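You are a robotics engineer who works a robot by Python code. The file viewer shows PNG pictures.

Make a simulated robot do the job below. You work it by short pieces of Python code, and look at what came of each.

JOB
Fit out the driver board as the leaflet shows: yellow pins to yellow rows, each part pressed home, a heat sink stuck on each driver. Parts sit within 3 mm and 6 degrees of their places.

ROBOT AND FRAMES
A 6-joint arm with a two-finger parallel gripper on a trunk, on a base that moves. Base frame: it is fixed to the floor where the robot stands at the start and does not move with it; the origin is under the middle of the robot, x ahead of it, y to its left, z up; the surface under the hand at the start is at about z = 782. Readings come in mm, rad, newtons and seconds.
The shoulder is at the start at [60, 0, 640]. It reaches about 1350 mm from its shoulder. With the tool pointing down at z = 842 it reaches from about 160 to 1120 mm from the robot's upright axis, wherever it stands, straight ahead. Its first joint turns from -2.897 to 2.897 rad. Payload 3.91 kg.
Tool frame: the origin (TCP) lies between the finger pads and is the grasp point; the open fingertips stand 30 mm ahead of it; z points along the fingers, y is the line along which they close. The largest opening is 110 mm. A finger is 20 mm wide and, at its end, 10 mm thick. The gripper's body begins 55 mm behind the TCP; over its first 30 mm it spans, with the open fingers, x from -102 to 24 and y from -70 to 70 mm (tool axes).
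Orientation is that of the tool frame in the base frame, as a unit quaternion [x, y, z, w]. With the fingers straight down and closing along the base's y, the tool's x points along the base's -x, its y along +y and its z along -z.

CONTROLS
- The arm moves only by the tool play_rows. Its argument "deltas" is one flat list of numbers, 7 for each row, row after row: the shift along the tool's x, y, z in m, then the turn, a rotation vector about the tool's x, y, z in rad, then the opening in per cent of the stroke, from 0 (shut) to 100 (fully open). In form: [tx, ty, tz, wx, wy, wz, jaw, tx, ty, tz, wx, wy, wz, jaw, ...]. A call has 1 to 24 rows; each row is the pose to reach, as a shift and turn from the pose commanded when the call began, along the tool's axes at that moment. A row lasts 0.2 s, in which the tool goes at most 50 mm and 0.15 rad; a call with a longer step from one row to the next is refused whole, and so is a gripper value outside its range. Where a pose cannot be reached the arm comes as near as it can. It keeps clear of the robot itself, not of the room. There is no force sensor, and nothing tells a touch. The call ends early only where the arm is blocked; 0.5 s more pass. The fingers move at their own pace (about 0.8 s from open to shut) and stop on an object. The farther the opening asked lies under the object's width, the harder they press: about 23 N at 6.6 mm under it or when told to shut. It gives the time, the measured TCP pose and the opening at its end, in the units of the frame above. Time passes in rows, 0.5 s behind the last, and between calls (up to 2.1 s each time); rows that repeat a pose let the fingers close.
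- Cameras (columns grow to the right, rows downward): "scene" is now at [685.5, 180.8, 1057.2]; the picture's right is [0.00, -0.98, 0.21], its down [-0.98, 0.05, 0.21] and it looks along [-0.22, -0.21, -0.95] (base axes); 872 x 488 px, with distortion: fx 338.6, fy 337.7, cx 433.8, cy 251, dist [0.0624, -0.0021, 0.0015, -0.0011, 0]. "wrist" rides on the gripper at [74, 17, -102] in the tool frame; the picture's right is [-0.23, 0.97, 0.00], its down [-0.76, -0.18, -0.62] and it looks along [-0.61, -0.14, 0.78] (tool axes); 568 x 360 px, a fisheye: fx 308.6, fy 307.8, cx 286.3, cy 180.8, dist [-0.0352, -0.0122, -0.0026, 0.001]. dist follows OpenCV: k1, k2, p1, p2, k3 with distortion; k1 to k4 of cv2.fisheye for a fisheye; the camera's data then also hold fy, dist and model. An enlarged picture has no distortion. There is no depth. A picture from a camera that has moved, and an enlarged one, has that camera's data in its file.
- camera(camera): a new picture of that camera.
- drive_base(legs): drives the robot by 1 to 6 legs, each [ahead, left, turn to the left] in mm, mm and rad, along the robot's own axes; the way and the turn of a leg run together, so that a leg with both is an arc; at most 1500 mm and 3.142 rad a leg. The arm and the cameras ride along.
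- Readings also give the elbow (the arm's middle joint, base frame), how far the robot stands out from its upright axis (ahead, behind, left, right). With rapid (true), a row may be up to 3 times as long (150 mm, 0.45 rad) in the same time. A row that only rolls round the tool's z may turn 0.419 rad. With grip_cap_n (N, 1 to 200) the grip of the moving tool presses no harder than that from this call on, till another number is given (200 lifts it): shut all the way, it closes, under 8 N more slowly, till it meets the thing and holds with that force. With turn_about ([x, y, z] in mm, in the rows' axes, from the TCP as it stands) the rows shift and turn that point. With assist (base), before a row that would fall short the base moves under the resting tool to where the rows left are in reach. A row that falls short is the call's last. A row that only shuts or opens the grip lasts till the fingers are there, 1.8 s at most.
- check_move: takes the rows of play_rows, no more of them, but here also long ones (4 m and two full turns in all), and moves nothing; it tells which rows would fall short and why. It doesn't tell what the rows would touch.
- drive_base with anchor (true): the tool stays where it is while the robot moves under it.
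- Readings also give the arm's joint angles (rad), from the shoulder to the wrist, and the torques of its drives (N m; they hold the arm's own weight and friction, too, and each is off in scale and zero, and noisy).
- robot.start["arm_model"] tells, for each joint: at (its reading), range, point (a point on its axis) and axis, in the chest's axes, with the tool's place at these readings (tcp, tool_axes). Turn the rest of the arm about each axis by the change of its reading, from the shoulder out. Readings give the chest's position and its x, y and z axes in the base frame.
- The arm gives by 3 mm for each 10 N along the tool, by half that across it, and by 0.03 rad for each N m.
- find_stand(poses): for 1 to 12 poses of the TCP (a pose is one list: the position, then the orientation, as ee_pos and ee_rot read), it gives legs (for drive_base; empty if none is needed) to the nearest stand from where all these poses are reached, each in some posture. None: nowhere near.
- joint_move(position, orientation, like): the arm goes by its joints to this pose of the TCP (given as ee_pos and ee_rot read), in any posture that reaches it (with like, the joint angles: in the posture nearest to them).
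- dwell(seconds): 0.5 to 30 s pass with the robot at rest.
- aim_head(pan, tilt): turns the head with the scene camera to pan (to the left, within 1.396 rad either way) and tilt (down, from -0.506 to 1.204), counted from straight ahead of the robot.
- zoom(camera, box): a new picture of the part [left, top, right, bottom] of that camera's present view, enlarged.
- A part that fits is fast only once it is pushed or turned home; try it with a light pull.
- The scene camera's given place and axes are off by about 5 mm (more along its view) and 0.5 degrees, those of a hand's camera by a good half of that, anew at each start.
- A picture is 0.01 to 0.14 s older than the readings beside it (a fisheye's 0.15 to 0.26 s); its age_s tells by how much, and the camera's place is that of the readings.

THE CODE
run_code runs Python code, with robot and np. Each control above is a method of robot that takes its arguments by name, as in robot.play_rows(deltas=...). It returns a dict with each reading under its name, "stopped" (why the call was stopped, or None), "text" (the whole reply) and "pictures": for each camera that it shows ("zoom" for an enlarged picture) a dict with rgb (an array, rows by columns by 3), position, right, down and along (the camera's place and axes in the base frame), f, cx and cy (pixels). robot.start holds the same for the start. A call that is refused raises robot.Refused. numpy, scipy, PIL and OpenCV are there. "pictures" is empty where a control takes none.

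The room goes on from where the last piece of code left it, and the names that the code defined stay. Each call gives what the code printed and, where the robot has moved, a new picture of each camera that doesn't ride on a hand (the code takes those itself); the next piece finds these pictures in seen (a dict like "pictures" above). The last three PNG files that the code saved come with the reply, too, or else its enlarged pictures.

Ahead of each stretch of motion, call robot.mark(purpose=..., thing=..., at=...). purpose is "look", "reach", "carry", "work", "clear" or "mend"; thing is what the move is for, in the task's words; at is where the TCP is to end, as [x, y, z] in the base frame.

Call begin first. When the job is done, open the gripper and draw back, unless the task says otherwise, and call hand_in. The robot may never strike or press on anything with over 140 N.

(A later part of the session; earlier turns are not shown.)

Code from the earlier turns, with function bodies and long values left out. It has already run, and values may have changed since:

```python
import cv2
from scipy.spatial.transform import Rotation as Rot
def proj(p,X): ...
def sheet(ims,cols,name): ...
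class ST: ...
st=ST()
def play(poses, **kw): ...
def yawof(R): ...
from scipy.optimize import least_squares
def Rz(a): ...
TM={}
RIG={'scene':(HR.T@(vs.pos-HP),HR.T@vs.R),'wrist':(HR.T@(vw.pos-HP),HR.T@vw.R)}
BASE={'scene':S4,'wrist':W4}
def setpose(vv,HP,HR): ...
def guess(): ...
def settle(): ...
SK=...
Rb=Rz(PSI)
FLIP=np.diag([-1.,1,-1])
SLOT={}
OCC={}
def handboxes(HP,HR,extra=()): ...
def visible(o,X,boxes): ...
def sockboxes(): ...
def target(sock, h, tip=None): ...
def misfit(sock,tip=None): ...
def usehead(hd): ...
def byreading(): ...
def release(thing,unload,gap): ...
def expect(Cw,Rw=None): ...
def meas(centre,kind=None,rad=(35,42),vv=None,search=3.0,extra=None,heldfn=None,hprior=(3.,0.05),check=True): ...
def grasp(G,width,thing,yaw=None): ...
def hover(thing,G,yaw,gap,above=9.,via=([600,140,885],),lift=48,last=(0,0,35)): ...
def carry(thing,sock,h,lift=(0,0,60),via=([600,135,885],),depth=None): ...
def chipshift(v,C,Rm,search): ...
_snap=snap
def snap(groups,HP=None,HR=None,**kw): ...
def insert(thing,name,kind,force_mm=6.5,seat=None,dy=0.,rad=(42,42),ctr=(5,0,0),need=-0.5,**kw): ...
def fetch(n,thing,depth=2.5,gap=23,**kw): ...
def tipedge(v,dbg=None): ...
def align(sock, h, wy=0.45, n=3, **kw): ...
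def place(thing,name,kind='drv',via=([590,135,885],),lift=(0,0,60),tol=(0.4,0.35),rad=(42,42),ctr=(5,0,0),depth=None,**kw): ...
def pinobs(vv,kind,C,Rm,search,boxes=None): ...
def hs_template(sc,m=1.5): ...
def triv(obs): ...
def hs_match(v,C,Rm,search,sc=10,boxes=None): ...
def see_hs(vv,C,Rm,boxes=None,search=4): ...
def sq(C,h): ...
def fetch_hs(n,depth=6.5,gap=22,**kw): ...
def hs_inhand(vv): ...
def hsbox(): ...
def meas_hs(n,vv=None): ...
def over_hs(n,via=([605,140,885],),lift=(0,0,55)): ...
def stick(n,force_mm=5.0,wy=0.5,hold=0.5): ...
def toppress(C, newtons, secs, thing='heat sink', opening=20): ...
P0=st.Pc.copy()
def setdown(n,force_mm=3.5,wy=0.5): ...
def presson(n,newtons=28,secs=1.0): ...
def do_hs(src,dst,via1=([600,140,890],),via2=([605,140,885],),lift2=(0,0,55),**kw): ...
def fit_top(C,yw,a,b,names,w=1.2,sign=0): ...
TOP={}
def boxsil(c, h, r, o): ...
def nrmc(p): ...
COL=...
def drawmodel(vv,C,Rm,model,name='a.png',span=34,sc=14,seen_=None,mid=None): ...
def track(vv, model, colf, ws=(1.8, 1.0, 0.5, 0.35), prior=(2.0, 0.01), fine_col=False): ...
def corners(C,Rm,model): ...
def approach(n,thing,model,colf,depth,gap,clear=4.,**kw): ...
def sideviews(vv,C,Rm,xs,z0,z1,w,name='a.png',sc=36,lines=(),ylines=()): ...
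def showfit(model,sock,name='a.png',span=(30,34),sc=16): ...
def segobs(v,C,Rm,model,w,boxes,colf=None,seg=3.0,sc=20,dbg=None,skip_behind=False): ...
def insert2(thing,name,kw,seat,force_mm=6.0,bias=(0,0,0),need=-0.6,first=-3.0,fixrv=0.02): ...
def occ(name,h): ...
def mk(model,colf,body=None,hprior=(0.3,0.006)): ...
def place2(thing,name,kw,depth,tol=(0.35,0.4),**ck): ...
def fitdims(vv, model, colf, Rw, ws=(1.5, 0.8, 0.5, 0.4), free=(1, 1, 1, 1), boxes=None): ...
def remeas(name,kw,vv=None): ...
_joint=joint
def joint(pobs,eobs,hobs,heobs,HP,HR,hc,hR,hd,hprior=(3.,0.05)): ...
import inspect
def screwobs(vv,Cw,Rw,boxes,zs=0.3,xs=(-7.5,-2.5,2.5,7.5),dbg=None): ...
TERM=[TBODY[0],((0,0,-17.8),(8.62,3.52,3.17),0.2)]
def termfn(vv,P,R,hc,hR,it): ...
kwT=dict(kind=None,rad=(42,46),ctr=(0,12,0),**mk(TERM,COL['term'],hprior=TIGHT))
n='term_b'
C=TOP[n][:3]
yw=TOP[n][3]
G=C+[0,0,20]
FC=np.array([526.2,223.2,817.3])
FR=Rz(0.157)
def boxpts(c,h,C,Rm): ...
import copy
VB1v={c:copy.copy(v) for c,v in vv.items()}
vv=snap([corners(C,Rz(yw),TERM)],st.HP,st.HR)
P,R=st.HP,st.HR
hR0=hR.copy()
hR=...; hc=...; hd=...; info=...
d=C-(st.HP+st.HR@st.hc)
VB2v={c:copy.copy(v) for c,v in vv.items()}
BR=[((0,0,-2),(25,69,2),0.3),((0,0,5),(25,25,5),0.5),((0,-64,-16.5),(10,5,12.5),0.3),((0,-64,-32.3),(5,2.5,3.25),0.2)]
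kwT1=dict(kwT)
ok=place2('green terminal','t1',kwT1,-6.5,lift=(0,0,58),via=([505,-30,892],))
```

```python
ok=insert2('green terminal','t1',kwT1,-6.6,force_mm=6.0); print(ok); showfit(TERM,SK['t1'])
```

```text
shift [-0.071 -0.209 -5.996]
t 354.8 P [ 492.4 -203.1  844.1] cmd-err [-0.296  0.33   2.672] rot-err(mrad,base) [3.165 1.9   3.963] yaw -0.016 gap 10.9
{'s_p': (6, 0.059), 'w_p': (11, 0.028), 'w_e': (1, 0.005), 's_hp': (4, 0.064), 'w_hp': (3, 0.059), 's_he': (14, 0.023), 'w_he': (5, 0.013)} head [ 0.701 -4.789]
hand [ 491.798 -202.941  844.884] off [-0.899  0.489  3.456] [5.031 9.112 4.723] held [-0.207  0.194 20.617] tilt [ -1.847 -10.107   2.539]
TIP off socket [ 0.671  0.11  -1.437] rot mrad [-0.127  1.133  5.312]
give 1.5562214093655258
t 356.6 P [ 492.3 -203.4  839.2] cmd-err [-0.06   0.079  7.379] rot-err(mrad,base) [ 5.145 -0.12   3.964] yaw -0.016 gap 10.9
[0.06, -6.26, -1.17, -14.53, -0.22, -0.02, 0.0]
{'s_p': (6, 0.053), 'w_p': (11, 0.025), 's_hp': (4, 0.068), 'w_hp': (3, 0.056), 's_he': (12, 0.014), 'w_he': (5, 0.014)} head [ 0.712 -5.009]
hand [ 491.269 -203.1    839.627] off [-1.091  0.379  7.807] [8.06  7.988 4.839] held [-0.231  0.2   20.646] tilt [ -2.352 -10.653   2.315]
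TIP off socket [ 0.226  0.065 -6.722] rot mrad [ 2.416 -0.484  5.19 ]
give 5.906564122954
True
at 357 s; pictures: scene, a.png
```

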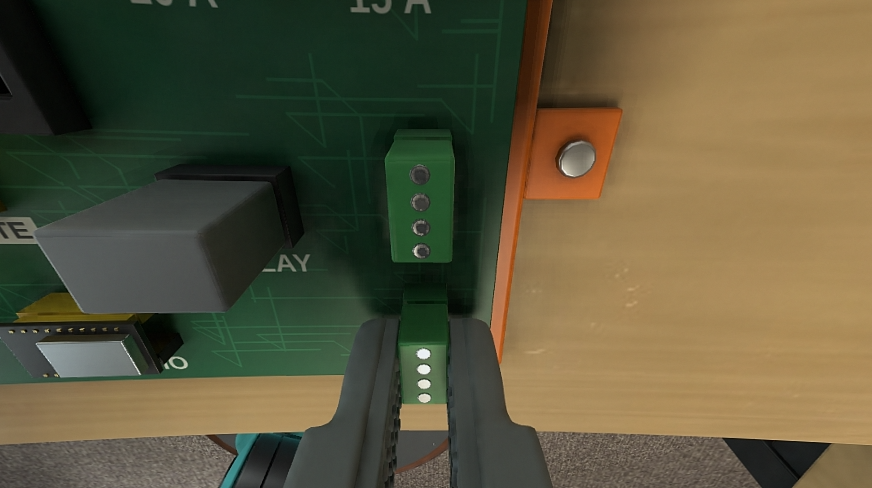

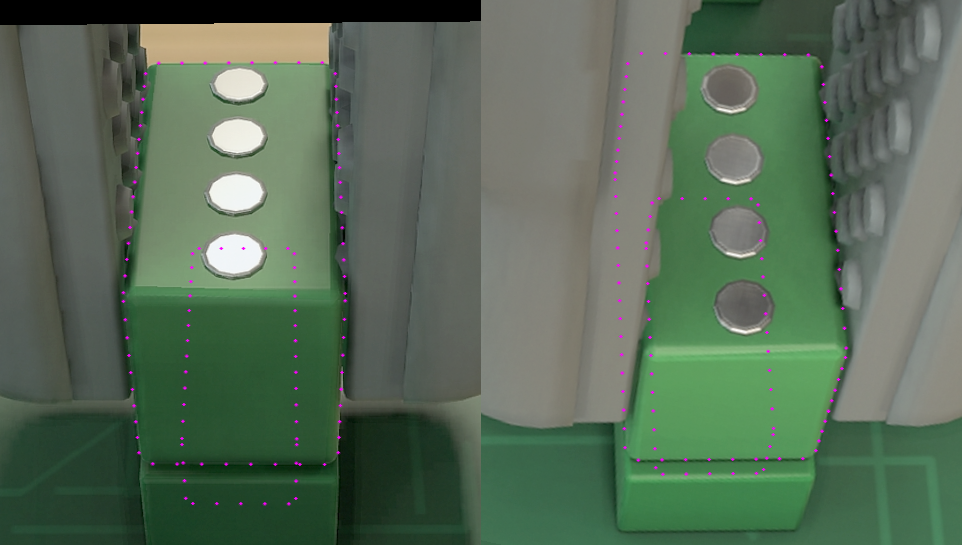

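```python
release('green terminal',4.3,22); occ('t1',(10.5,6,7.5))
st.href=None
G=FC+[0,0,32.0]
hover('fan bridge',G,0.157,62,above=14.,via=([508,10,893],),lift=50,last=(0,0,30))
st.HP,st.HR=guess(); expect(FC,FR)
BR=[((0,0,-2),(25,69,2),0.3),((0,0,5),(25,25,5),0.5),((0,-64,-16.5),(12,5,12.5),0.3),((0,64,-16.5),(12,5,12.5),0.3)]
vv=snap([boxpts((0,s*64,-20),(14,8,17),FC,FR) for s in(-1,1)]+[boxpts((0,s*47,-2),(26,24,3),FC,FR) for s in(-1,1)]+[boxpts((0,0,4),(26,26,7),FC,FR)],st.HP,st.HR,margin=2)
st.vv=vv
def drawbig(vv,C,Rm,model,span=(170,80),sc=8,names=('a.png','b.png'),mid=None):
    for (c,v),nm in zip(vv.items(),names):
        drawmodel({c:v},C,Rm,model,name=nm,span=span,sc=sc,mid=C+[0,0,-8] if mid is None else mid)
        im=cv2.imread(nm); w=int(span[0]*sc); cv2.imwrite(nm,im[:,:w])
drawbig(vv,FC,FR,BR)
```

```text
leaflet clearance 91.0
t 361.2 P [529.  222.2 864.6] cmd-err [ 1.3 -0.1  3.1] rot-err(mrad,base) [ 4.164 -1.159 -2.837] yaw 0.1542 gap 62.0
t 361.7 P [529.  222.2 864.6] cmd-err [ 1.3 -0.1  3.1] rot-err(mrad,base) [ 4.164 -1.159 -2.837] yaw 0.1542 gap 62.0
at 362 s; pictures: scene, a.png, b.png
```

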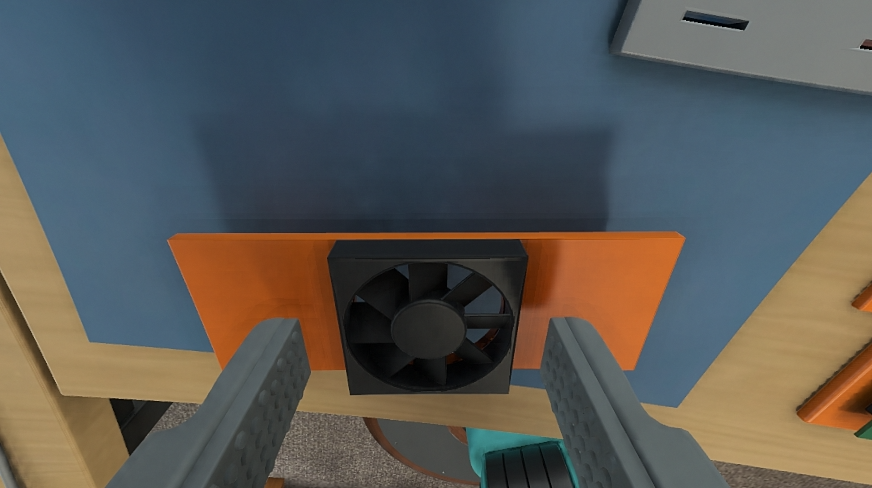

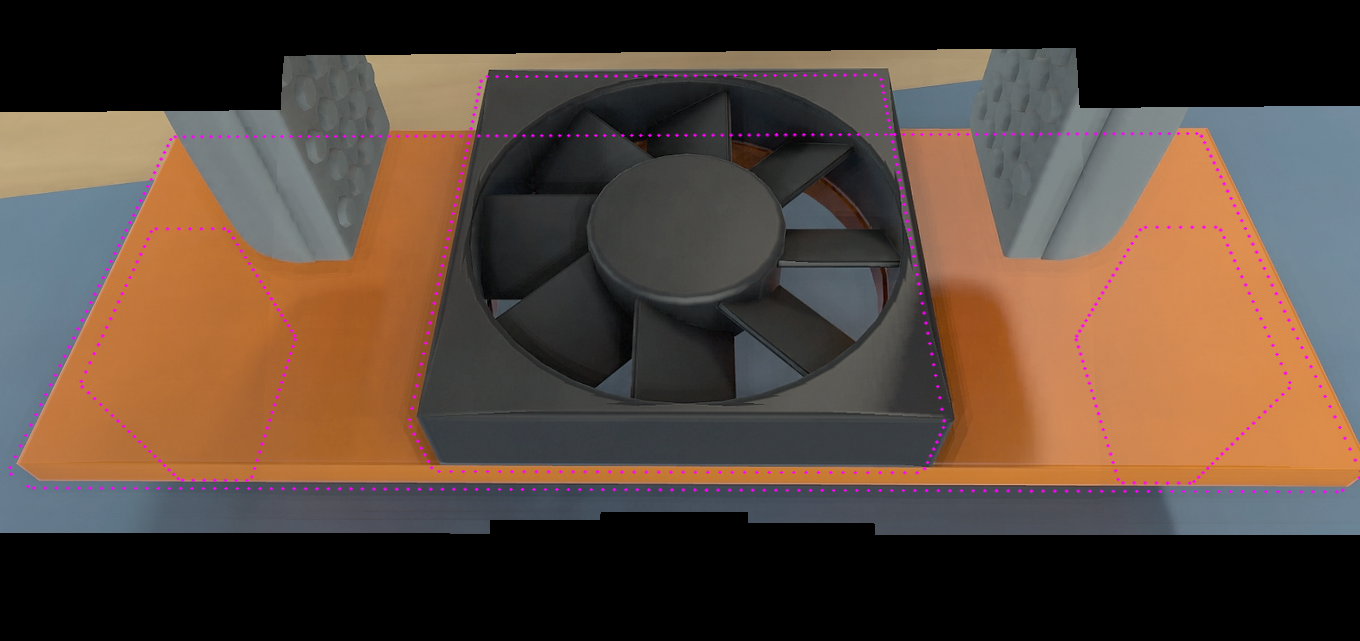

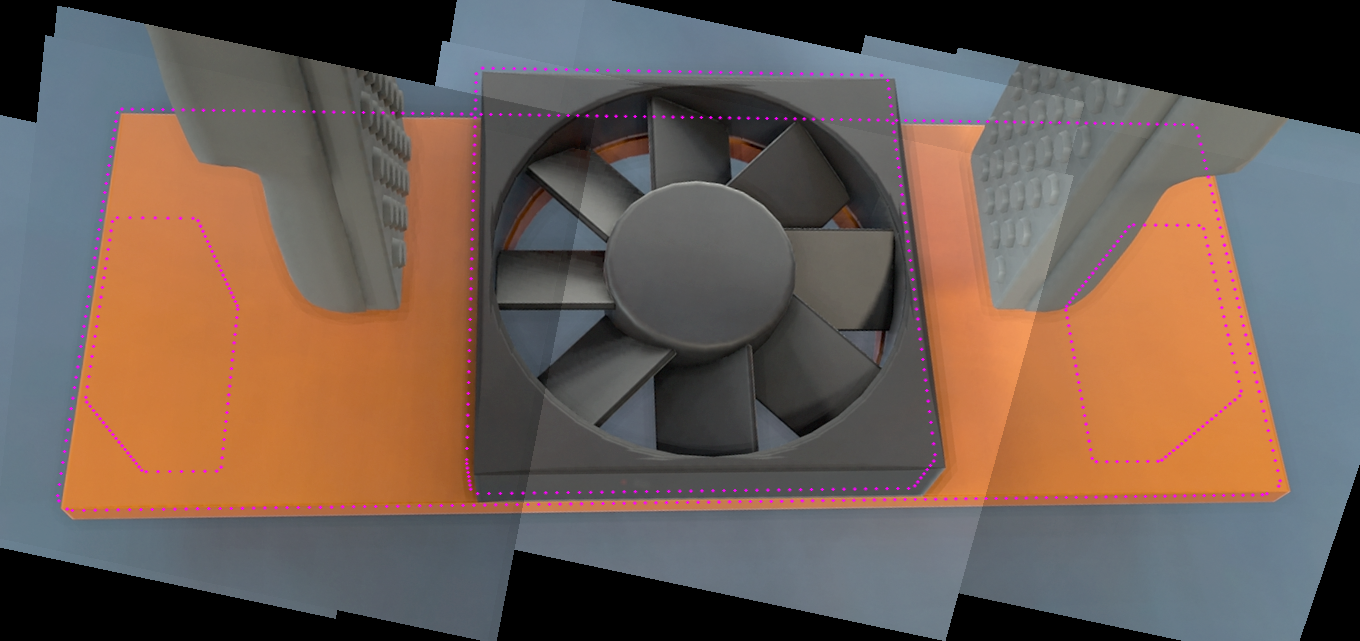

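```python
def brmodel(p,pegs=False):
    px,py,pt,fx,fy,fh,lx,ly,ld,lc=p
    m=[((0,0,-pt/2),(px,py,pt/2),0.15),((0,0,fh/2),(fx,fy,fh/2),0.15)]+[((0,s*lc,-(ld+pt)/2),(lx,ly,(ld-pt)/2),0.3) for s in(-1,1)]
    if pegs: m+=[((0,s*lc,-ld-3.25),(5,2.5,3.25),0.1) for s in(-1,1)]
    return m
def brobs(v,C,Rm,model,w,boxes,col=False):
    out=[]
    for M,n,q,Z in segobs(v,C,Rm,model,w,boxes,None,seg=4.0,sc=14) if not col else segobs(v,C,Rm,model,w,boxes,COL['fan'],seg=4.0,sc=14):
        k=int(np.argmax(abs(np.cross(n,Z))))
        ds=[]
        for c,h,r in model:
            u=abs(M-np.array(c))-np.array(h); i,j=[a for a in range(3) if a!=k]
            ds.append(abs(u[i])+abs(u[j])+max(u[k],0))
        bi=int(np.argmin(ds)); sg=np.sign(M-np.array(model[bi][0])); sg[k]=0
        out.append((v.pos.copy(),v.R@q,bi,k,sg,n,M))
    return out
def brres(ob,C,Rm,model):
    o=[]
    for p,d,bi,k,sg,n,M in ob:
        c,h,r=model[bi]; A=C+Rm@(np.array(c)+sg*(np.array(h)-r)); nn=np.cross(Rm[:,k],d); nn/=np.linalg.norm(nn); nn*=np.sign(nn@(Rm@n)); o.append((p-A)@nn-r)
    return np.array(o)
def brfit(sets,p,ws,sig,col=False,rs=(0.004,0.004,0.02)):
    for w in ws:
        obs=[sum((brobs(v,S['C'],S['R'],brmodel(p),w,S['boxes'],col) for v in S['vv'].values()),[]) for S in sets]
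        if col: obs=[[o for o in ob if o[2]==0] for ob in obs]
        def un(x): return p+x[:10],[(S['C']+x[10+6*i:13+6*i],Rot.from_rotvec(x[13+6*i:16+6*i]/100).as_matrix()@S['R']) for i,S in enumerate(sets)]
        def res(x):
            pp,ps=un(x); m=brmodel(pp)
            return np.concatenate([brres(ob,*cr,m)/0.06 for ob,cr in zip(obs,ps)]+[(pp-P0)/sig]+[Rot.from_matrix(cr[1]@FR.T).as_rotvec()/rs for cr in ps])
        s=least_squares(res,np.zeros(10+6*len(sets)),loss='soft_l1'); s=least_squares(res,s.x,loss='cauchy',f_scale=2.); p,ps=un(s.x)
        for S,cr,ob in zip(sets,ps,obs):
            S['C'],S['R']=cr; S['ob']=ob; r=brres(ob,*cr,brmodel(p)); S['r']=r
    for S in sets: print(S['C']-FC,Rot.from_matrix(S['R']@FR.T).as_rotvec()*1000,len(S['r']),np.median(abs(S['r'])).round(3),[sum(o[2]==b for o in S['ob']) for b in range(4)])
    print(p); return p
P0=np.array([25,69,3.5,25,25,10,12,5,29,64.])
def fb(P,R,gap): return [(P+R@[0,s*(gap/2+8.5),-10],R,np.array([11.5,9.5,41])) for s in(1,-1)]
def handof(vv_):
    v=vv_['wrist']; R=v.R@RIG['wrist'][1].T; return v.pos-R@RIG['wrist'][0],R
S3=dict(vv=vv,C=FC+[-1,-0.8,-0.3],R=FR.copy(),boxes=fb(st.HP,st.HR,62))
S1=dict(vv=VB1v,C=FC+[0,0.2,0],R=FR.copy(),boxes=fb(*handof(VB1v),22))
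S2=dict(vv=VB2v,C=FC+[-1,-1,0],R=FR.copy(),boxes=fb(*handof(VB2v),11))
pB=brfit([S1,S2,S3],P0.copy(),(2.0,1.2),np.full(10,0.2),col=True)
pB=brfit([S1,S2,S3],pB,(1.0,0.6,0.4),np.full(10,1.))
drawbig(vv,S3['C'],S3['R'],brmodel(pB),span=(176,66))
drawmodel(VB2v,S2['C'],S2['R'],brmodel(pB,True),name='c.png',span=(40,50),sc=16,mid=FC+FR@[0,-64,-22])
```

```text
[-0.246  0.748  0.489] [-1.198 -3.615 -0.287] 63 0.017 [63, 0, 0, 0]
[-0.742 -0.431  0.161] [-0.702 -3.133 -2.917] 65 0.044 [65, 0, 0, 0]
[-0.717 -0.833  0.094] [ 0.061 -3.598  1.261] 110 0.037 [110, 0, 0, 0]
[24.932 69.209  4.602 25.    25.    10.    12.     5.    29.    64.   ]
[-0.317  0.386  0.528] [ 0.298 -3.246  0.423] 160 0.048 [71, 49, 40, 0]
[-0.79  -0.876  0.09 ] [-2.036 -4.068 -2.405] 144 0.033 [61, 17, 66, 0]
[-0.738 -0.93   0.113] [0.731 1.397 1.132] 234 0.022 [134, 100, 0, 0]
[24.927 69.251  4.546 25.133 25.091  9.755 11.972  4.948 29.173 64.392]
at 362 s; pictures: a.png, b.png, c.png
```

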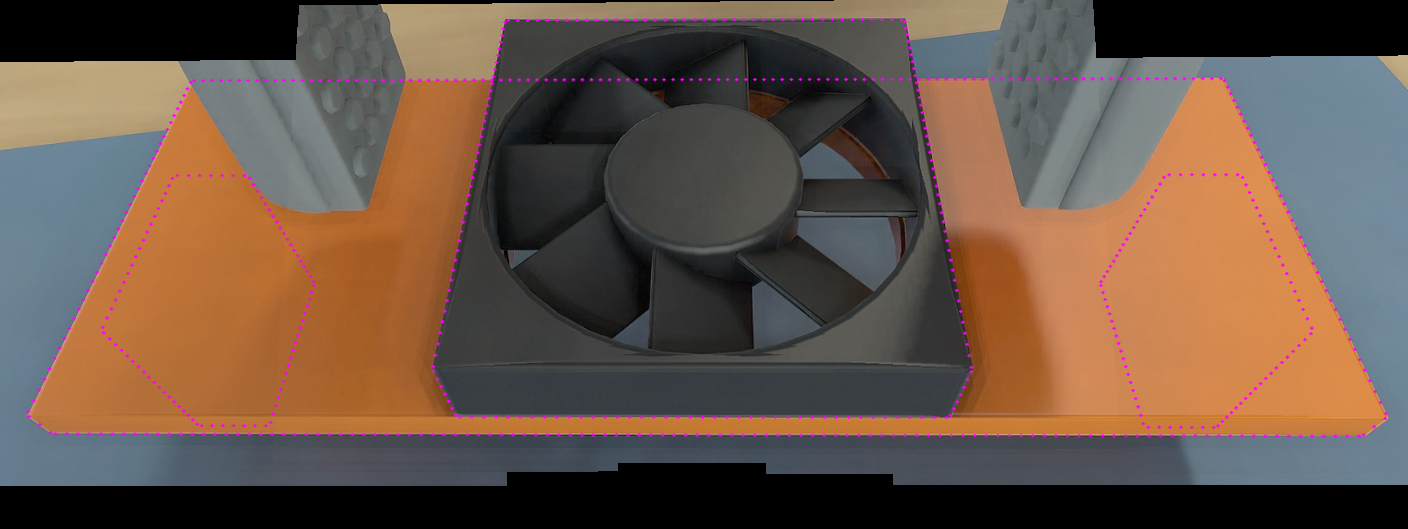

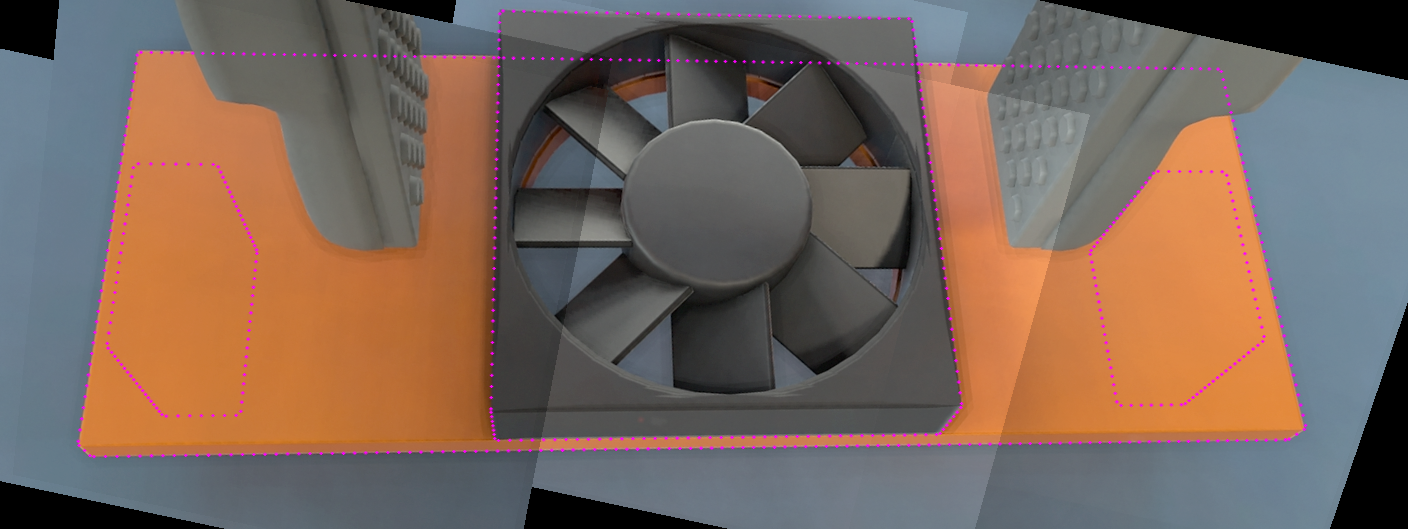

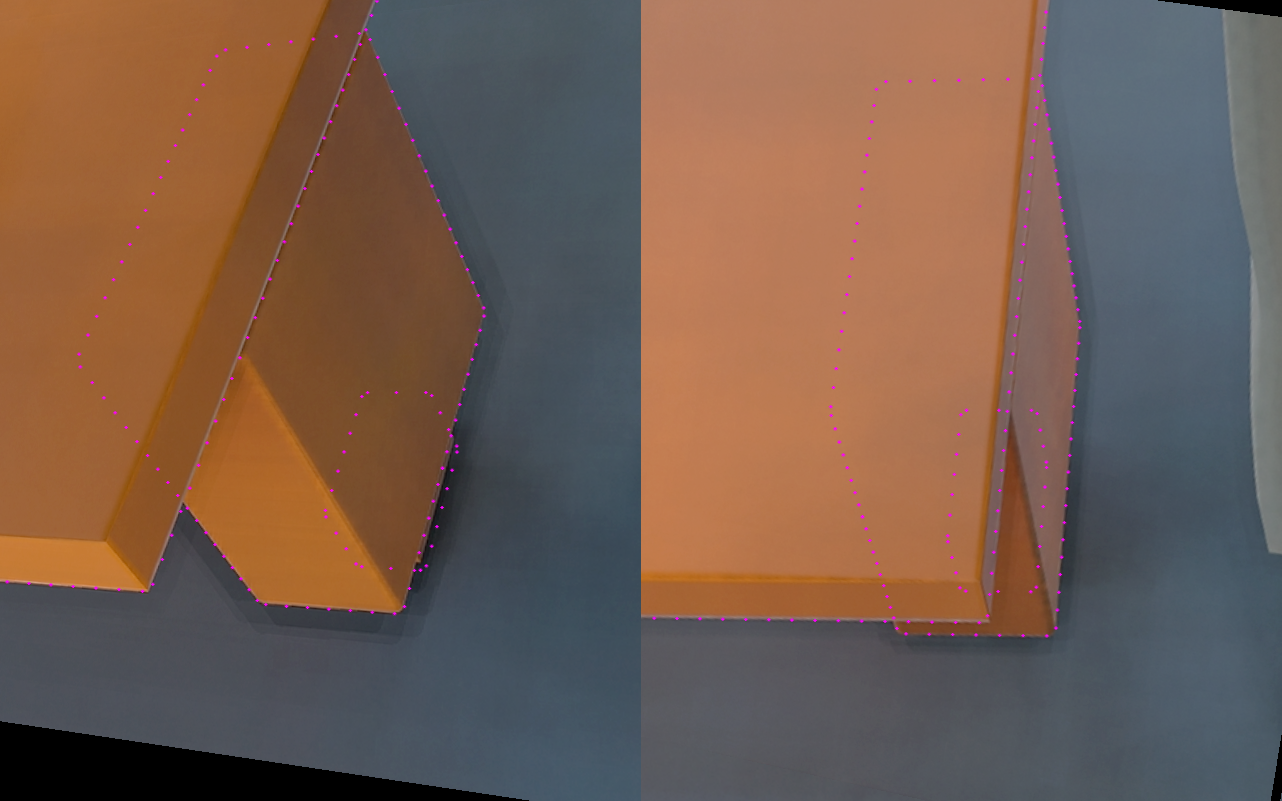

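```python
BRM=brmodel(pB); BRP=brmodel(pB,True)
d=FC-S3['C']; st.off=st.off+d; st.HP,st.HR=guess(); print(st.off)
grasp(G,50,'fan bridge')
settle(); byreading(); st.HP,st.HR=guess(); expect(FC,FR); st.hc[1]=0.15
def brgroups(C,Rm): return [boxpts((0,s*64,-20),(14,8,17),C,Rm) for s in(-1,1)]+[boxpts((0,s*47,-2),(26,24,3),C,Rm) for s in(-1,1)]+[boxpts((0,0,4),(26,26,7),C,Rm)]
vv=snap(brgroups(FC,FR),st.HP,st.HR,margin=2); st.vv=vv
P,R=st.HP,st.HR; hc,hR,hd=st.hc,st.hR,st.hd
for it,w in enumerate((1.6,1.0,0.6,0.4)):
    he={c:segobs(v,P+R@hc,R@hR,BRM[:1] if it==0 else BRM,w,fb(P,R,49),COL['fan'] if it==0 else None,seg=4.,sc=14) for c,v in vv.items()}
    _,_,hc,hR,hd,info=_joint([],{},[],he,P,R,hc,hR,hd,(1.5,0.01)); usehead(hd); setpose(vv,P,R)
print(hc,Rot.from_matrix(FLIP.T@hR).as_rotvec()*1000,info,hd,st.hprior); st.hc,st.hR=hc,hR
drawbig(vv,P+R@hc,R@hR,BRM,span=(186,76),sc=7.5)
```

```text
[-0.762  1.83   1.687]
soft 363.6 49.4
t 364.3 P [526.1 222.  849. ] cmd-err [-0.862  0.63   1.387] rot-err(mrad,base) [-0.137  2.515 -2.85 ] yaw 0.1542 gap 49.1
t 364.8 P [526. 222. 849.] cmd-err [-0.962  0.63   1.387] rot-err(mrad,base) [-0.137  2.515 -2.85 ] yaw 0.1542 gap 49.1
no tip edge
[-0.883  0.149 31.964] [ 3.64 -2.94  1.08] {'s_he': (105, 0.017), 'w_he': (104, 0.026)} [ 0.    -0.003] (array([ 0.001, -0.004]), array([0.002, 0.003]))
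at 365 s; pictures: scene, a.png, b.png
```

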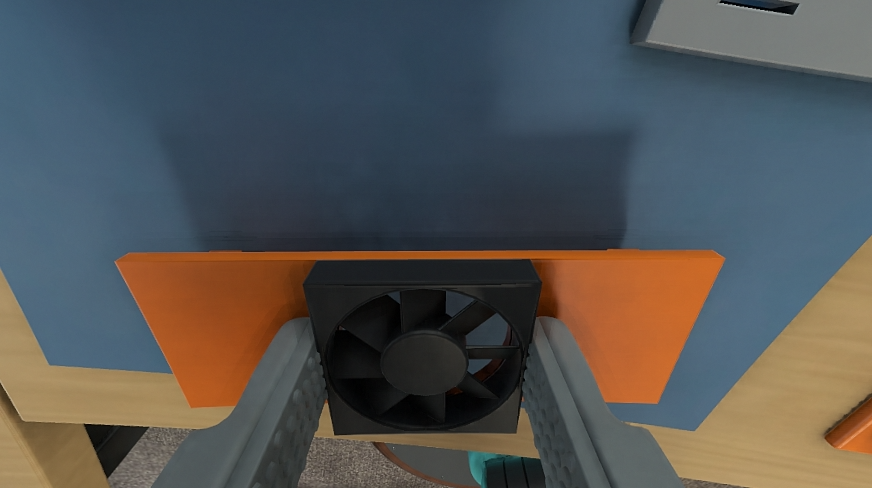

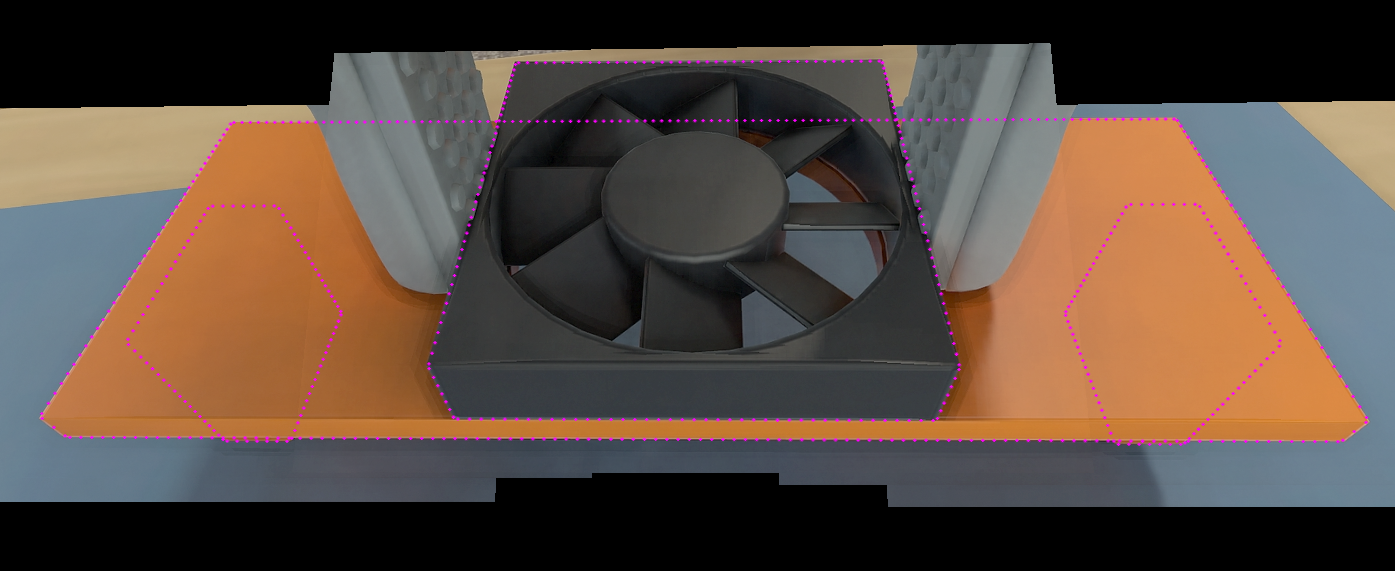

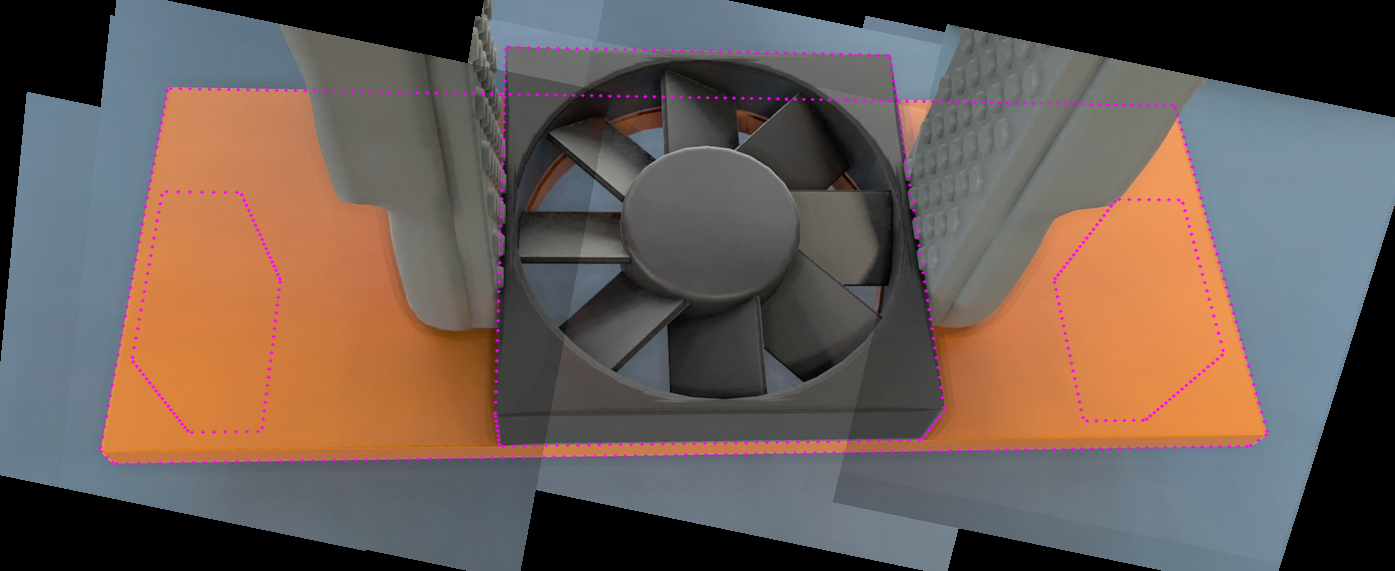

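```python
st.tip=np.array([0,0,-35.67]); st.href=(st.hc.copy(),st.hR.copy())
SKF=SK['fan']; print(SKF,SLOT['fanl'],SLOT['fanr'])
Pt,Rt=target(SKF,3.2); print(Pt)
def extraB(): return [(st.hc+st.hR@np.array(c,float),st.hR,np.array(h)+0.4) for c,h,r in BRP]
boxes=handboxes(Pt,Rt,extraB())+list(OCC.values()); sb=sockboxes()
import copy
vt={c:copy.copy(v) for c,v in vv.items()}; setpose(vt,Pt,Rt)
for nm,(Cc,a,b,t) in TM.items():
    pts=np.array([Cc+[sx*b/2,sy*a/2,0] for sx in(-1,0,1) for sy in(-1,0,1)])
    row=[]
    for cam,v in vt.items():
        q=proj(v.pic(BASE[cam]),pts); W,H=(872,488) if cam=='scene' else (568,360)
        inside=((q>0)&(q<[W,H])).all()
        row.append((cam[0],round(visible(v.pos,pts,boxes+sb).mean(),2),bool(inside)))
    if any(r[1]>0.7 and r[2] for r in row): print(nm,(Cc-SKF).round(1),(a,b),round(np.linalg.norm(Cc-SKF)),row)
print(len(TM))
for k,(c,Rm,h) in OCC.items(): print(k,(Rb.T@(c-SKF)).round(1),np.round(h,1))
```

```text
[557.687 -62.734 804.203] (array([558.85 ,   1.358, 804.203]), 5.5, 10.5) (array([ 556.525, -126.826,  804.203]), 5.5, 10.5)
[556.898 -62.752 875.04 ]
wh_a [-36.1  34.7  -8.5] (22, 6) 51 [('s', np.float64(0.0), True), ('w', np.float64(1.0), True)]
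pur_b [-36.7   0.5  -8.5] (22, 6) 38 [('s', np.float64(0.0), True), ('w', np.float64(1.0), True)]
wh_b [-37.2 -33.6  -8.5] (22, 6) 51 [('s', np.float64(0.0), True), ('w', np.float64(1.0), True)]
relay [-48.  -96.2  -8.5] (26, 7) 108 [('s', np.float64(0.0), True), ('w', np.float64(1.0), True)]
10A [ 11.  -95.3  -8.5] (17, 7) 96 [('s', np.float64(0.89), True), ('w', np.float64(0.33), True)]
15A [  10.3 -135.2   -8.5] (17, 7) 136 [('s', np.float64(0.89), True), ('w', np.float64(1.0), True)]
tr1 [ 26.7 -62.1  -8.5] (14, 10) 68 [('s', np.float64(1.0), True), ('w', np.float64(0.0), True)]
tr6 [-36.3 -65.4  -8.5] (18, 14) 75 [('s', np.float64(0.0), True), ('w', np.float64(1.0), True)]
tr7 [-60.3 -94.4  -8.5] (14, 10) 112 [('s', np.float64(0.0), True), ('w', np.float64(1.0), True)]
tr8 [ -81.8 -114.7   -8.5] (14, 10) 141 [('s', np.float64(0.0), True), ('w', np.float64(1.0), True)]
tr9 [-25.1  55.9  -8.5] (14, 10) 62 [('s', np.float64(0.0), True), ('w', np.float64(1.0), True)]
k0 [-35.7  34.7  -8.5] (9, 9) 51 [('s', np.float64(0.0), True), ('w', np.float64(1.0), True)]
k1 [-38.7 -37.3  -8.5] (9, 9) 54 [('s', np.float64(0.0), True), ('w', np.float64(1.0), True)]
k2 [-35.7  43.7  -8.5] (9, 9) 57 [('s', np.float64(0.0), True), ('w', np.float64(1.0), True)]
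k3 [-38.7 -28.3  -8.5] (9, 9) 49 [('s', np.float64(0.0), True), ('w', np.float64(1.0), True)]
k5 [-38.7   4.7  -8.5] (9, 9) 40 [('s', np.float64(0.0), True), ('w', np.float64(1.0), True)]
k8 [ 12.3 -91.3  -8.5] (9, 9) 92 [('s', np.float64(0.89), True), ('w', np.float64(0.0), True)]
k9 [-35.7  25.7  -8.5] (9, 9) 45 [('s', np.float64(0.0), True), ('w', np.float64(1.0), True)]
k10 [-47.7 -91.3  -8.5] (9, 9) 103 [('s', np.float64(0.0), True), ('w', np.float64(1.0), True)]
k12 [-38.7  -4.3  -8.5] (9, 9) 40 [('s', np.float64(0.0), True), ('w', np.float64(1.0), True)]
k15 [ -47.7 -103.3   -8.5] (9, 9) 114 [('s', np.float64(0.0), True), ('w', np.float64(1.0), True)]
k17 [   9.3 -130.3   -8.5] (9, 9) 131 [('s', np.float64(0.89), True), ('w', np.float64(1.0), True)]
k19 [-38.7 -46.3  -8.5] (9, 9) 61 [('s', np.float64(0.0), True), ('w', np.float64(1.0), True)]
k20 [   9.3 -139.3   -8.5] (9, 9) 140 [('s', np.float64(1.0), True), ('w', np.float64(1.0), True)]
k21 [-35.7  13.7  -8.5] (9, 9) 39 [('s', np.float64(0.0), True), ('w', np.float64(1.0), True)]
k22 [-47.7 -82.3  -8.5] (9, 9) 95 [('s', np.float64(0.0), True), ('w', np.float64(1.0), True)]
k26 [-38.7 -19.3  -8.5] (9, 9) 44 [('s', np.float64(0.0), True), ('w', np.float64(1.0), True)]
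k28 [ -47.7 -112.3   -8.5] (9, 9) 122 [('s', np.float64(0.0), True), ('w', np.float64(1.0), True)]
k29 [-32.7 -67.3  -8.5] (9, 9) 75 [('s', np.float64(0.0), True), ('w', np.float64(1.0), True)]
k31 [-56.7 -28.3  -8.5] (9, 9) 64 [('s', np.float64(0.0), True), ('w', np.float64(1.0), True)]
k33 [-47.7  16.7  -8.5] (9, 9) 51 [('s', np.float64(0.0), True), ('w', np.float64(1.0), True)]
k34 [ 27.3 -64.3  -8.5] (9, 9) 70 [('s', np.float64(1.0), True), ('w', np.float64(0.0), True)]
k36 [-32.7 -79.3  -8.5] (9, 9) 86 [('s', np.float64(0.0), True), ('w', np.float64(1.0), True)]
k37 [-23.7 -73.3  -8.5] (9, 9) 77 [('s', np.float64(0.0), True), ('w', np.float64(1.0), True)]
k38 [-59.7 -94.3  -8.5] (9, 9) 112 [('s', np.float64(0.0), True), ('w', np.float64(1.0), True)]
k39 [-23.7 -58.3  -8.5] (9, 9) 63 [('s', np.float64(0.0), True), ('w', np.float64(1.0), True)]
k40 [-38.7 -55.3  -8.5] (9, 9) 68 [('s', np.float64(0.0), True), ('w', np.float64(1.0), True)]
k41 [-74.7 -94.3  -8.5] (9, 9) 121 [('s', np.float64(0.0), True), ('w', np.float64(1.0), True)]
k43 [-65.7 -31.3  -8.5] (9, 9) 73 [('s', np.float64(0.0), True), ('w', np.float64(1.0), True)]
k44 [ -20.7 -127.3   -8.5] (9, 9) 129 [('s', np.float64(1.0), True), ('w', np.float64(0.0), True)]
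k46 [-74.7 -82.3  -8.5] (9, 9) 111 [('s', np.float64(0.0), True), ('w', np.float64(1.0), True)]
k47 [-41.7 -64.3  -8.5] (9, 9) 77 [('s', np.float64(0.0), True), ('w', np.float64(1.0), True)]
k48 [ -62.7 -130.3   -8.5] (9, 9) 145 [('s', np.float64(0.0), True), ('w', np.float64(1.0), True)]
k49 [  -2.7 -118.3   -8.5] (9, 9) 119 [('s', np.float64(0.89), True), ('w', np.float64(1.0), True)]
k50 [-47.7  25.7  -8.5] (9, 9) 55 [('s', np.float64(0.0), True), ('w', np.float64(1.0), True)]
k53 [-50.7 -73.3  -8.5] (9, 9) 89 [('s', np.float64(0.0), True), ('w', np.float64(0.89), True)]
k55 [ -29.7 -127.3   -8.5] (9, 9) 131 [('s', np.float64(0.89), True), ('w', np.float64(0.22), True)]
k56 [-29.7  55.7  -8.5] (9, 9) 64 [('s', np.float64(0.0), True), ('w', np.float64(1.0), True)]
k57 [ -11.7 -130.3   -8.5] (9, 9) 131 [('s', np.float64(1.0), True), ('w', np.float64(0.33), True)]
k62 [ -53.7 -130.3   -8.5] (9, 9) 141 [('s', np.float64(0.0), True), ('w', np.float64(1.0), True)]
k63 [-41.7 -73.3  -8.5] (9, 9) 85 [('s', np.float64(0.0), True), ('w', np.float64(1.0), True)]
k64 [-65.7 -82.3  -8.5] (9, 9) 106 [('s', np.float64(0.0), True), ('w', np.float64(1.0), True)]
k65 [ -77.7 -112.3   -8.5] (9, 9) 137 [('s', np.float64(0.0), True), ('w', np.float64(1.0), True)]
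k66 [ -41.7 -136.3   -8.5] (9, 9) 143 [('s', np.float64(0.56), True), ('w', np.float64(1.0), True)]
k67 [-47.7  -7.3  -8.5] (9, 9) 49 [('s', np.float64(0.0), True), ('w', np.float64(1.0), True)]
k72 [-26.7  64.7  -8.5] (9, 9) 71 [('s', np.float64(0.0), True), ('w', np.float64(1.0), True)]
88
proc [-65.1  19.    3.3] [ 9.4 31.   3.4]
cap0 [38.7 34.  -4.2] [4.5 4.5 6. ]
cap1 [39.3  0.  -4.2] [4.5 4.5 6. ]
cap2 [ 39.9 -34.   -4.2] [4.5 4.5 6. ]
radio [-65.1 -53.1   3.3] [ 9.5 16.   3.4]
d10 [-20.   34.1   3.3] [10.7  8.1  3.4]
d11 [-20.   -0.    3.3] [10.7  8.1  3.4]
d12 [-20.1 -34.    3.3] [10.7  8.1  3.4]
d00 [20.  34.1  3.3] [10.7  8.1  3.4]
d01 [20.   0.   3.3] [10.7  8.1  3.4]
d02 [ 20.  -34.    3.3] [10.7  8.1  3.4]
hsd02 [ 19.7 -33.8  10.8] [7.6 7.6 6.2]
hsd01 [20.4  0.3 10.8] [7.6 7.6 6.2]
hsd00 [20.1 35.  10.8] [7.6 7.6 6.2]
hsd12 [-19.8 -33.6  10.8] [7.6 7.6 6.2]
hsd11 [-19.8   0.4  10.9] [7.6 7.6 6.2]
hsd10 [-20.1  34.2  10.9] [7.6 7.6 6.2]
f10 [ 26.  -95.1   6. ] [ 3.  10.   6.2]
f15 [  26.  -135.2    6. ] [ 3.  10.   6.2]
relay [-28.1 -97.1  13. ] [ 8.5 12.  13.2]
t0 [ -22.1 -141.2    7.5] [11.   6.5  7.7]
t1 [ -64.1 -141.3    7.5] [11.   6.5  7.7]
at 365 s; pictures: none, as the robot has not moved
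```

```python
def brfn(vv,P,R,hc,hR,it):
    w=[0.8,0.5,0.4,0.35][it]
    return [],{c:segobs(v,P+R@hc,R@hR,BRM[:2],w,fb(P,R,49)+[(P+R@(hc+hR@np.array(c2,float)),R@hR,np.array(h2)+1.) for c2,h2,r2 in BRM[2:]][:0],None,seg=6.,sc=14) for c,v in vv.items()}
def pegs():
    Rw=st.HR@st.hR; Cw=st.HP+st.HR@st.hc; out=[]
    for s,nm in((1,'fanl'),(-1,'fanr')):
        out.append(Rb.T@(Cw+Rw@[0,s*64.1,st.tip[2]]-SLOT[nm][0])); print(nm,out[-1])
    return np.array(out)
def measB(vv=None):
    P,R=guess()
    if vv is None:
        Cw,Rw=P+R@st.hc,R@st.hR
        vv=_snap([[SKF+Rb@[x,y,-8.5] for x in(5,44) for y in(-105,78)]]+brgroups(Cw,Rw)[2:],P,R,cams=('scene',),margin=2)
        _snap([[SKF+Rb@[x,y,-8.5] for x in(-72,-8) for y in(-105,74)]]+brgroups(Cw,Rw)[2:],P,R,cams=('wrist',),vv=vv,margin=2) if 'wrist' in vv else vv.update(_snap([[SKF+Rb@[x,y,-8.5] for x in(-72,-8) for y in(-105,74)]]+brgroups(Cw,Rw)[2:],P,R,cams=('wrist',),margin=2))
        st.hprior=(np.array([0.001,-0.004]),np.array([0.0015,0.003]))
    meas(SKF,vv=vv,heldfn=brfn,extra=extraB,hprior=(0.3,0.004)); e,rv=misfit(SKF); return e,rv,pegs()
SOCKM=[((0,s*64.1,-4.25),(11.0,5.0,4.25),0.3) for s in(1,-1)]
def showlegs(name='a.png',span=(30,22),sc=22):
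    ims=[]
    for cam,x in(('scene',11.),('wrist',-11.)):
        for s in((1,-1) if cam=='scene' else (1,-1)):
            v=st.vv[cam]; Cw,Rw=st.HP+st.HR@st.hc,st.HR@st.hR
            mod=SOCKM+[(Rb.T@(Cw+Rw@np.array(c)-SKF),h,r) for c,h,r in BRM[2:]]
            drawmodel({cam:v},SKF,Rb,mod,name='tmp.png',span=span,sc=sc,mid=SKF+Rb@[x,s*64.1,-3]); ims.append(cv2.imread('tmp.png')[:,:int(span[0]*sc),::-1])
    import os; os.remove('tmp.png'); sheet(ims,2,name)
carry('fan bridge',SKF,3.5,lift=(0,0,64),via=([545,90,917],),depth=-6.5)
e,rv,pg=measB(); showlegs()
```

```text
leaflet clearance 47.5
Traceback (most recent call last):
  File "code58", line 17, in carry
    go([st.Pc+l for l in lift]+[np.array(v,float) for v in via]+[Pc+[0,0,40],Pc],Rc,rad=35,rot_span=(0.15,0.8),vend=1.5); settle()
    ~~^^^^^^^^^^^^^^^^^^^^^^^^^^^^^^^^^^^^^^^^^^^^^^^^^^^^^^^^^^^^^^^^^^^^^^^^^^^^^^^^^^^^^^^^^^^^^^^^^^^^^^^^^^^^^^^^^^
  File "code57", line 13, in go
    return _go(wps,R1,jaw,hold,cap,**kw)
  File "code12", line 47, in go
    r=play(ps,**({'grip_cap_n':cap} if cap else {})); status(r); return r
  File "code12", line 12, in play
    for P,R,j in ch: d+=row(st.Pc,st.Rc,P,R,j)
                        ~~~^^^^^^^^^^^^^^^^^^^
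TypeError: 'list' object is not callable
at 365 s; pictures: none, as the robot has not moved
```

```python
import linecache,re,dis,types
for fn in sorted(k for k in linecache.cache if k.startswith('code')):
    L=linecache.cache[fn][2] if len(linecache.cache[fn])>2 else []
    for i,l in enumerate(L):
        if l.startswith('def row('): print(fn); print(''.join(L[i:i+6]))
def gl(co):
    s={i.argval for i in dis.get_instructions(co) if i.opname=='LOAD_GLOBAL'}
    for k_ in co.co_consts:
        if isinstance(k_,types.CodeType): s|=gl(k_)
    return s
mine={'row','boxes','sb','vt','nm','Cc','a','b','t','pts','q','W','H','inside','k','c','Rm','h','S1','S2','S3','P0','fb','BR','D','so','m','n','w','P','R','hc','hR','hd','he','ho','it','f','FC','FR','G','C','d','x','o','M','Z','X','s','v','pl','cam','info','SCR','pegs','handof','Pt','Rt','e','rv','ok','L','l','i','fn','yw'}
for nm_,f_ in list(globals().items()):
    if isinstance(f_,types.FunctionType) and f_.__code__.co_filename.startswith('code'):
        hit=gl(f_.__code__)&mine
        if hit: print(nm_,f_.__code__.co_filename,hit)
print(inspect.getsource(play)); print(st.Pc,st.jaw)
```

```text
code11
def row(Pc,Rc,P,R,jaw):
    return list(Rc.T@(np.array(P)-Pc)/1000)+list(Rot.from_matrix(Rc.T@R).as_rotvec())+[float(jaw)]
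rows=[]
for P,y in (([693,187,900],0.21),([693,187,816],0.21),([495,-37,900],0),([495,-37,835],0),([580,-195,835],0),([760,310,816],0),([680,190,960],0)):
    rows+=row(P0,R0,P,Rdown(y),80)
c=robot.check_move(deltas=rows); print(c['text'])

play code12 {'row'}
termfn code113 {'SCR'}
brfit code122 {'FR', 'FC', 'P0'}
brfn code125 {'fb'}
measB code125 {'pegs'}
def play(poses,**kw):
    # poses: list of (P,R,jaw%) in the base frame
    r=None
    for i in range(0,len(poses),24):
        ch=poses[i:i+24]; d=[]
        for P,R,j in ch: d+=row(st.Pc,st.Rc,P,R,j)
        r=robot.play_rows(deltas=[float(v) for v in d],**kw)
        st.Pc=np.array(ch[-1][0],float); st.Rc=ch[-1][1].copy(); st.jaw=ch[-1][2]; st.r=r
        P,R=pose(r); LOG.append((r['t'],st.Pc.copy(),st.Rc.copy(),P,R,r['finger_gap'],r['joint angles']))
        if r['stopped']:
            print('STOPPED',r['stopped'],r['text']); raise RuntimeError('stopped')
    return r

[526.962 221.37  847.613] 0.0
at 365 s; pictures: none, as the robot has not moved
```

```python
def row(Pc,Rc,P,R,jaw):
    return list(Rc.T@(np.array(P)-Pc)/1000)+list(Rot.from_matrix(Rc.T@R).as_rotvec())+[float(jaw)]
carry('fan bridge',SKF,3.5,lift=(0,0,64),via=([545,90,917],),depth=-6.5)
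e,rv,pg=measB(); showlegs()
```

```text
leaflet clearance 47.5
t 368.1 P [557.6 -61.6 873.5] cmd-err [-0.198  0.752 -0.34 ] rot-err(mrad,base) [ 4.567 -1.99  -4.899] yaw -0.024 gap 49.1
t 368.6 P [557.6 -61.5 873.5] cmd-err [-0.198  0.852 -0.34 ] rot-err(mrad,base) [ 4.567 -1.99  -4.899] yaw -0.024 gap 49.1
{'s_p': (4, 0.338), 'w_p': (36, 0.034), 's_he': (84, 0.042), 'w_he': (85, 0.042)} head [ 0.973 -6.099]
hand [557.474 -61.665 874.145] off [-0.324  0.687  0.305] [ 4.865  7.127 -3.874] held [-0.953  0.144 32.   ] tilt [ 3.268 -3.723  0.655]
TIP off socket [0.374 1.061 2.266] rot mrad [-0.591  3.351 -4.286]
fanl [0.64  1.057 2.227]
fanr [0.109 1.064 2.304]
at 369 s; pictures: scene, a.png
```

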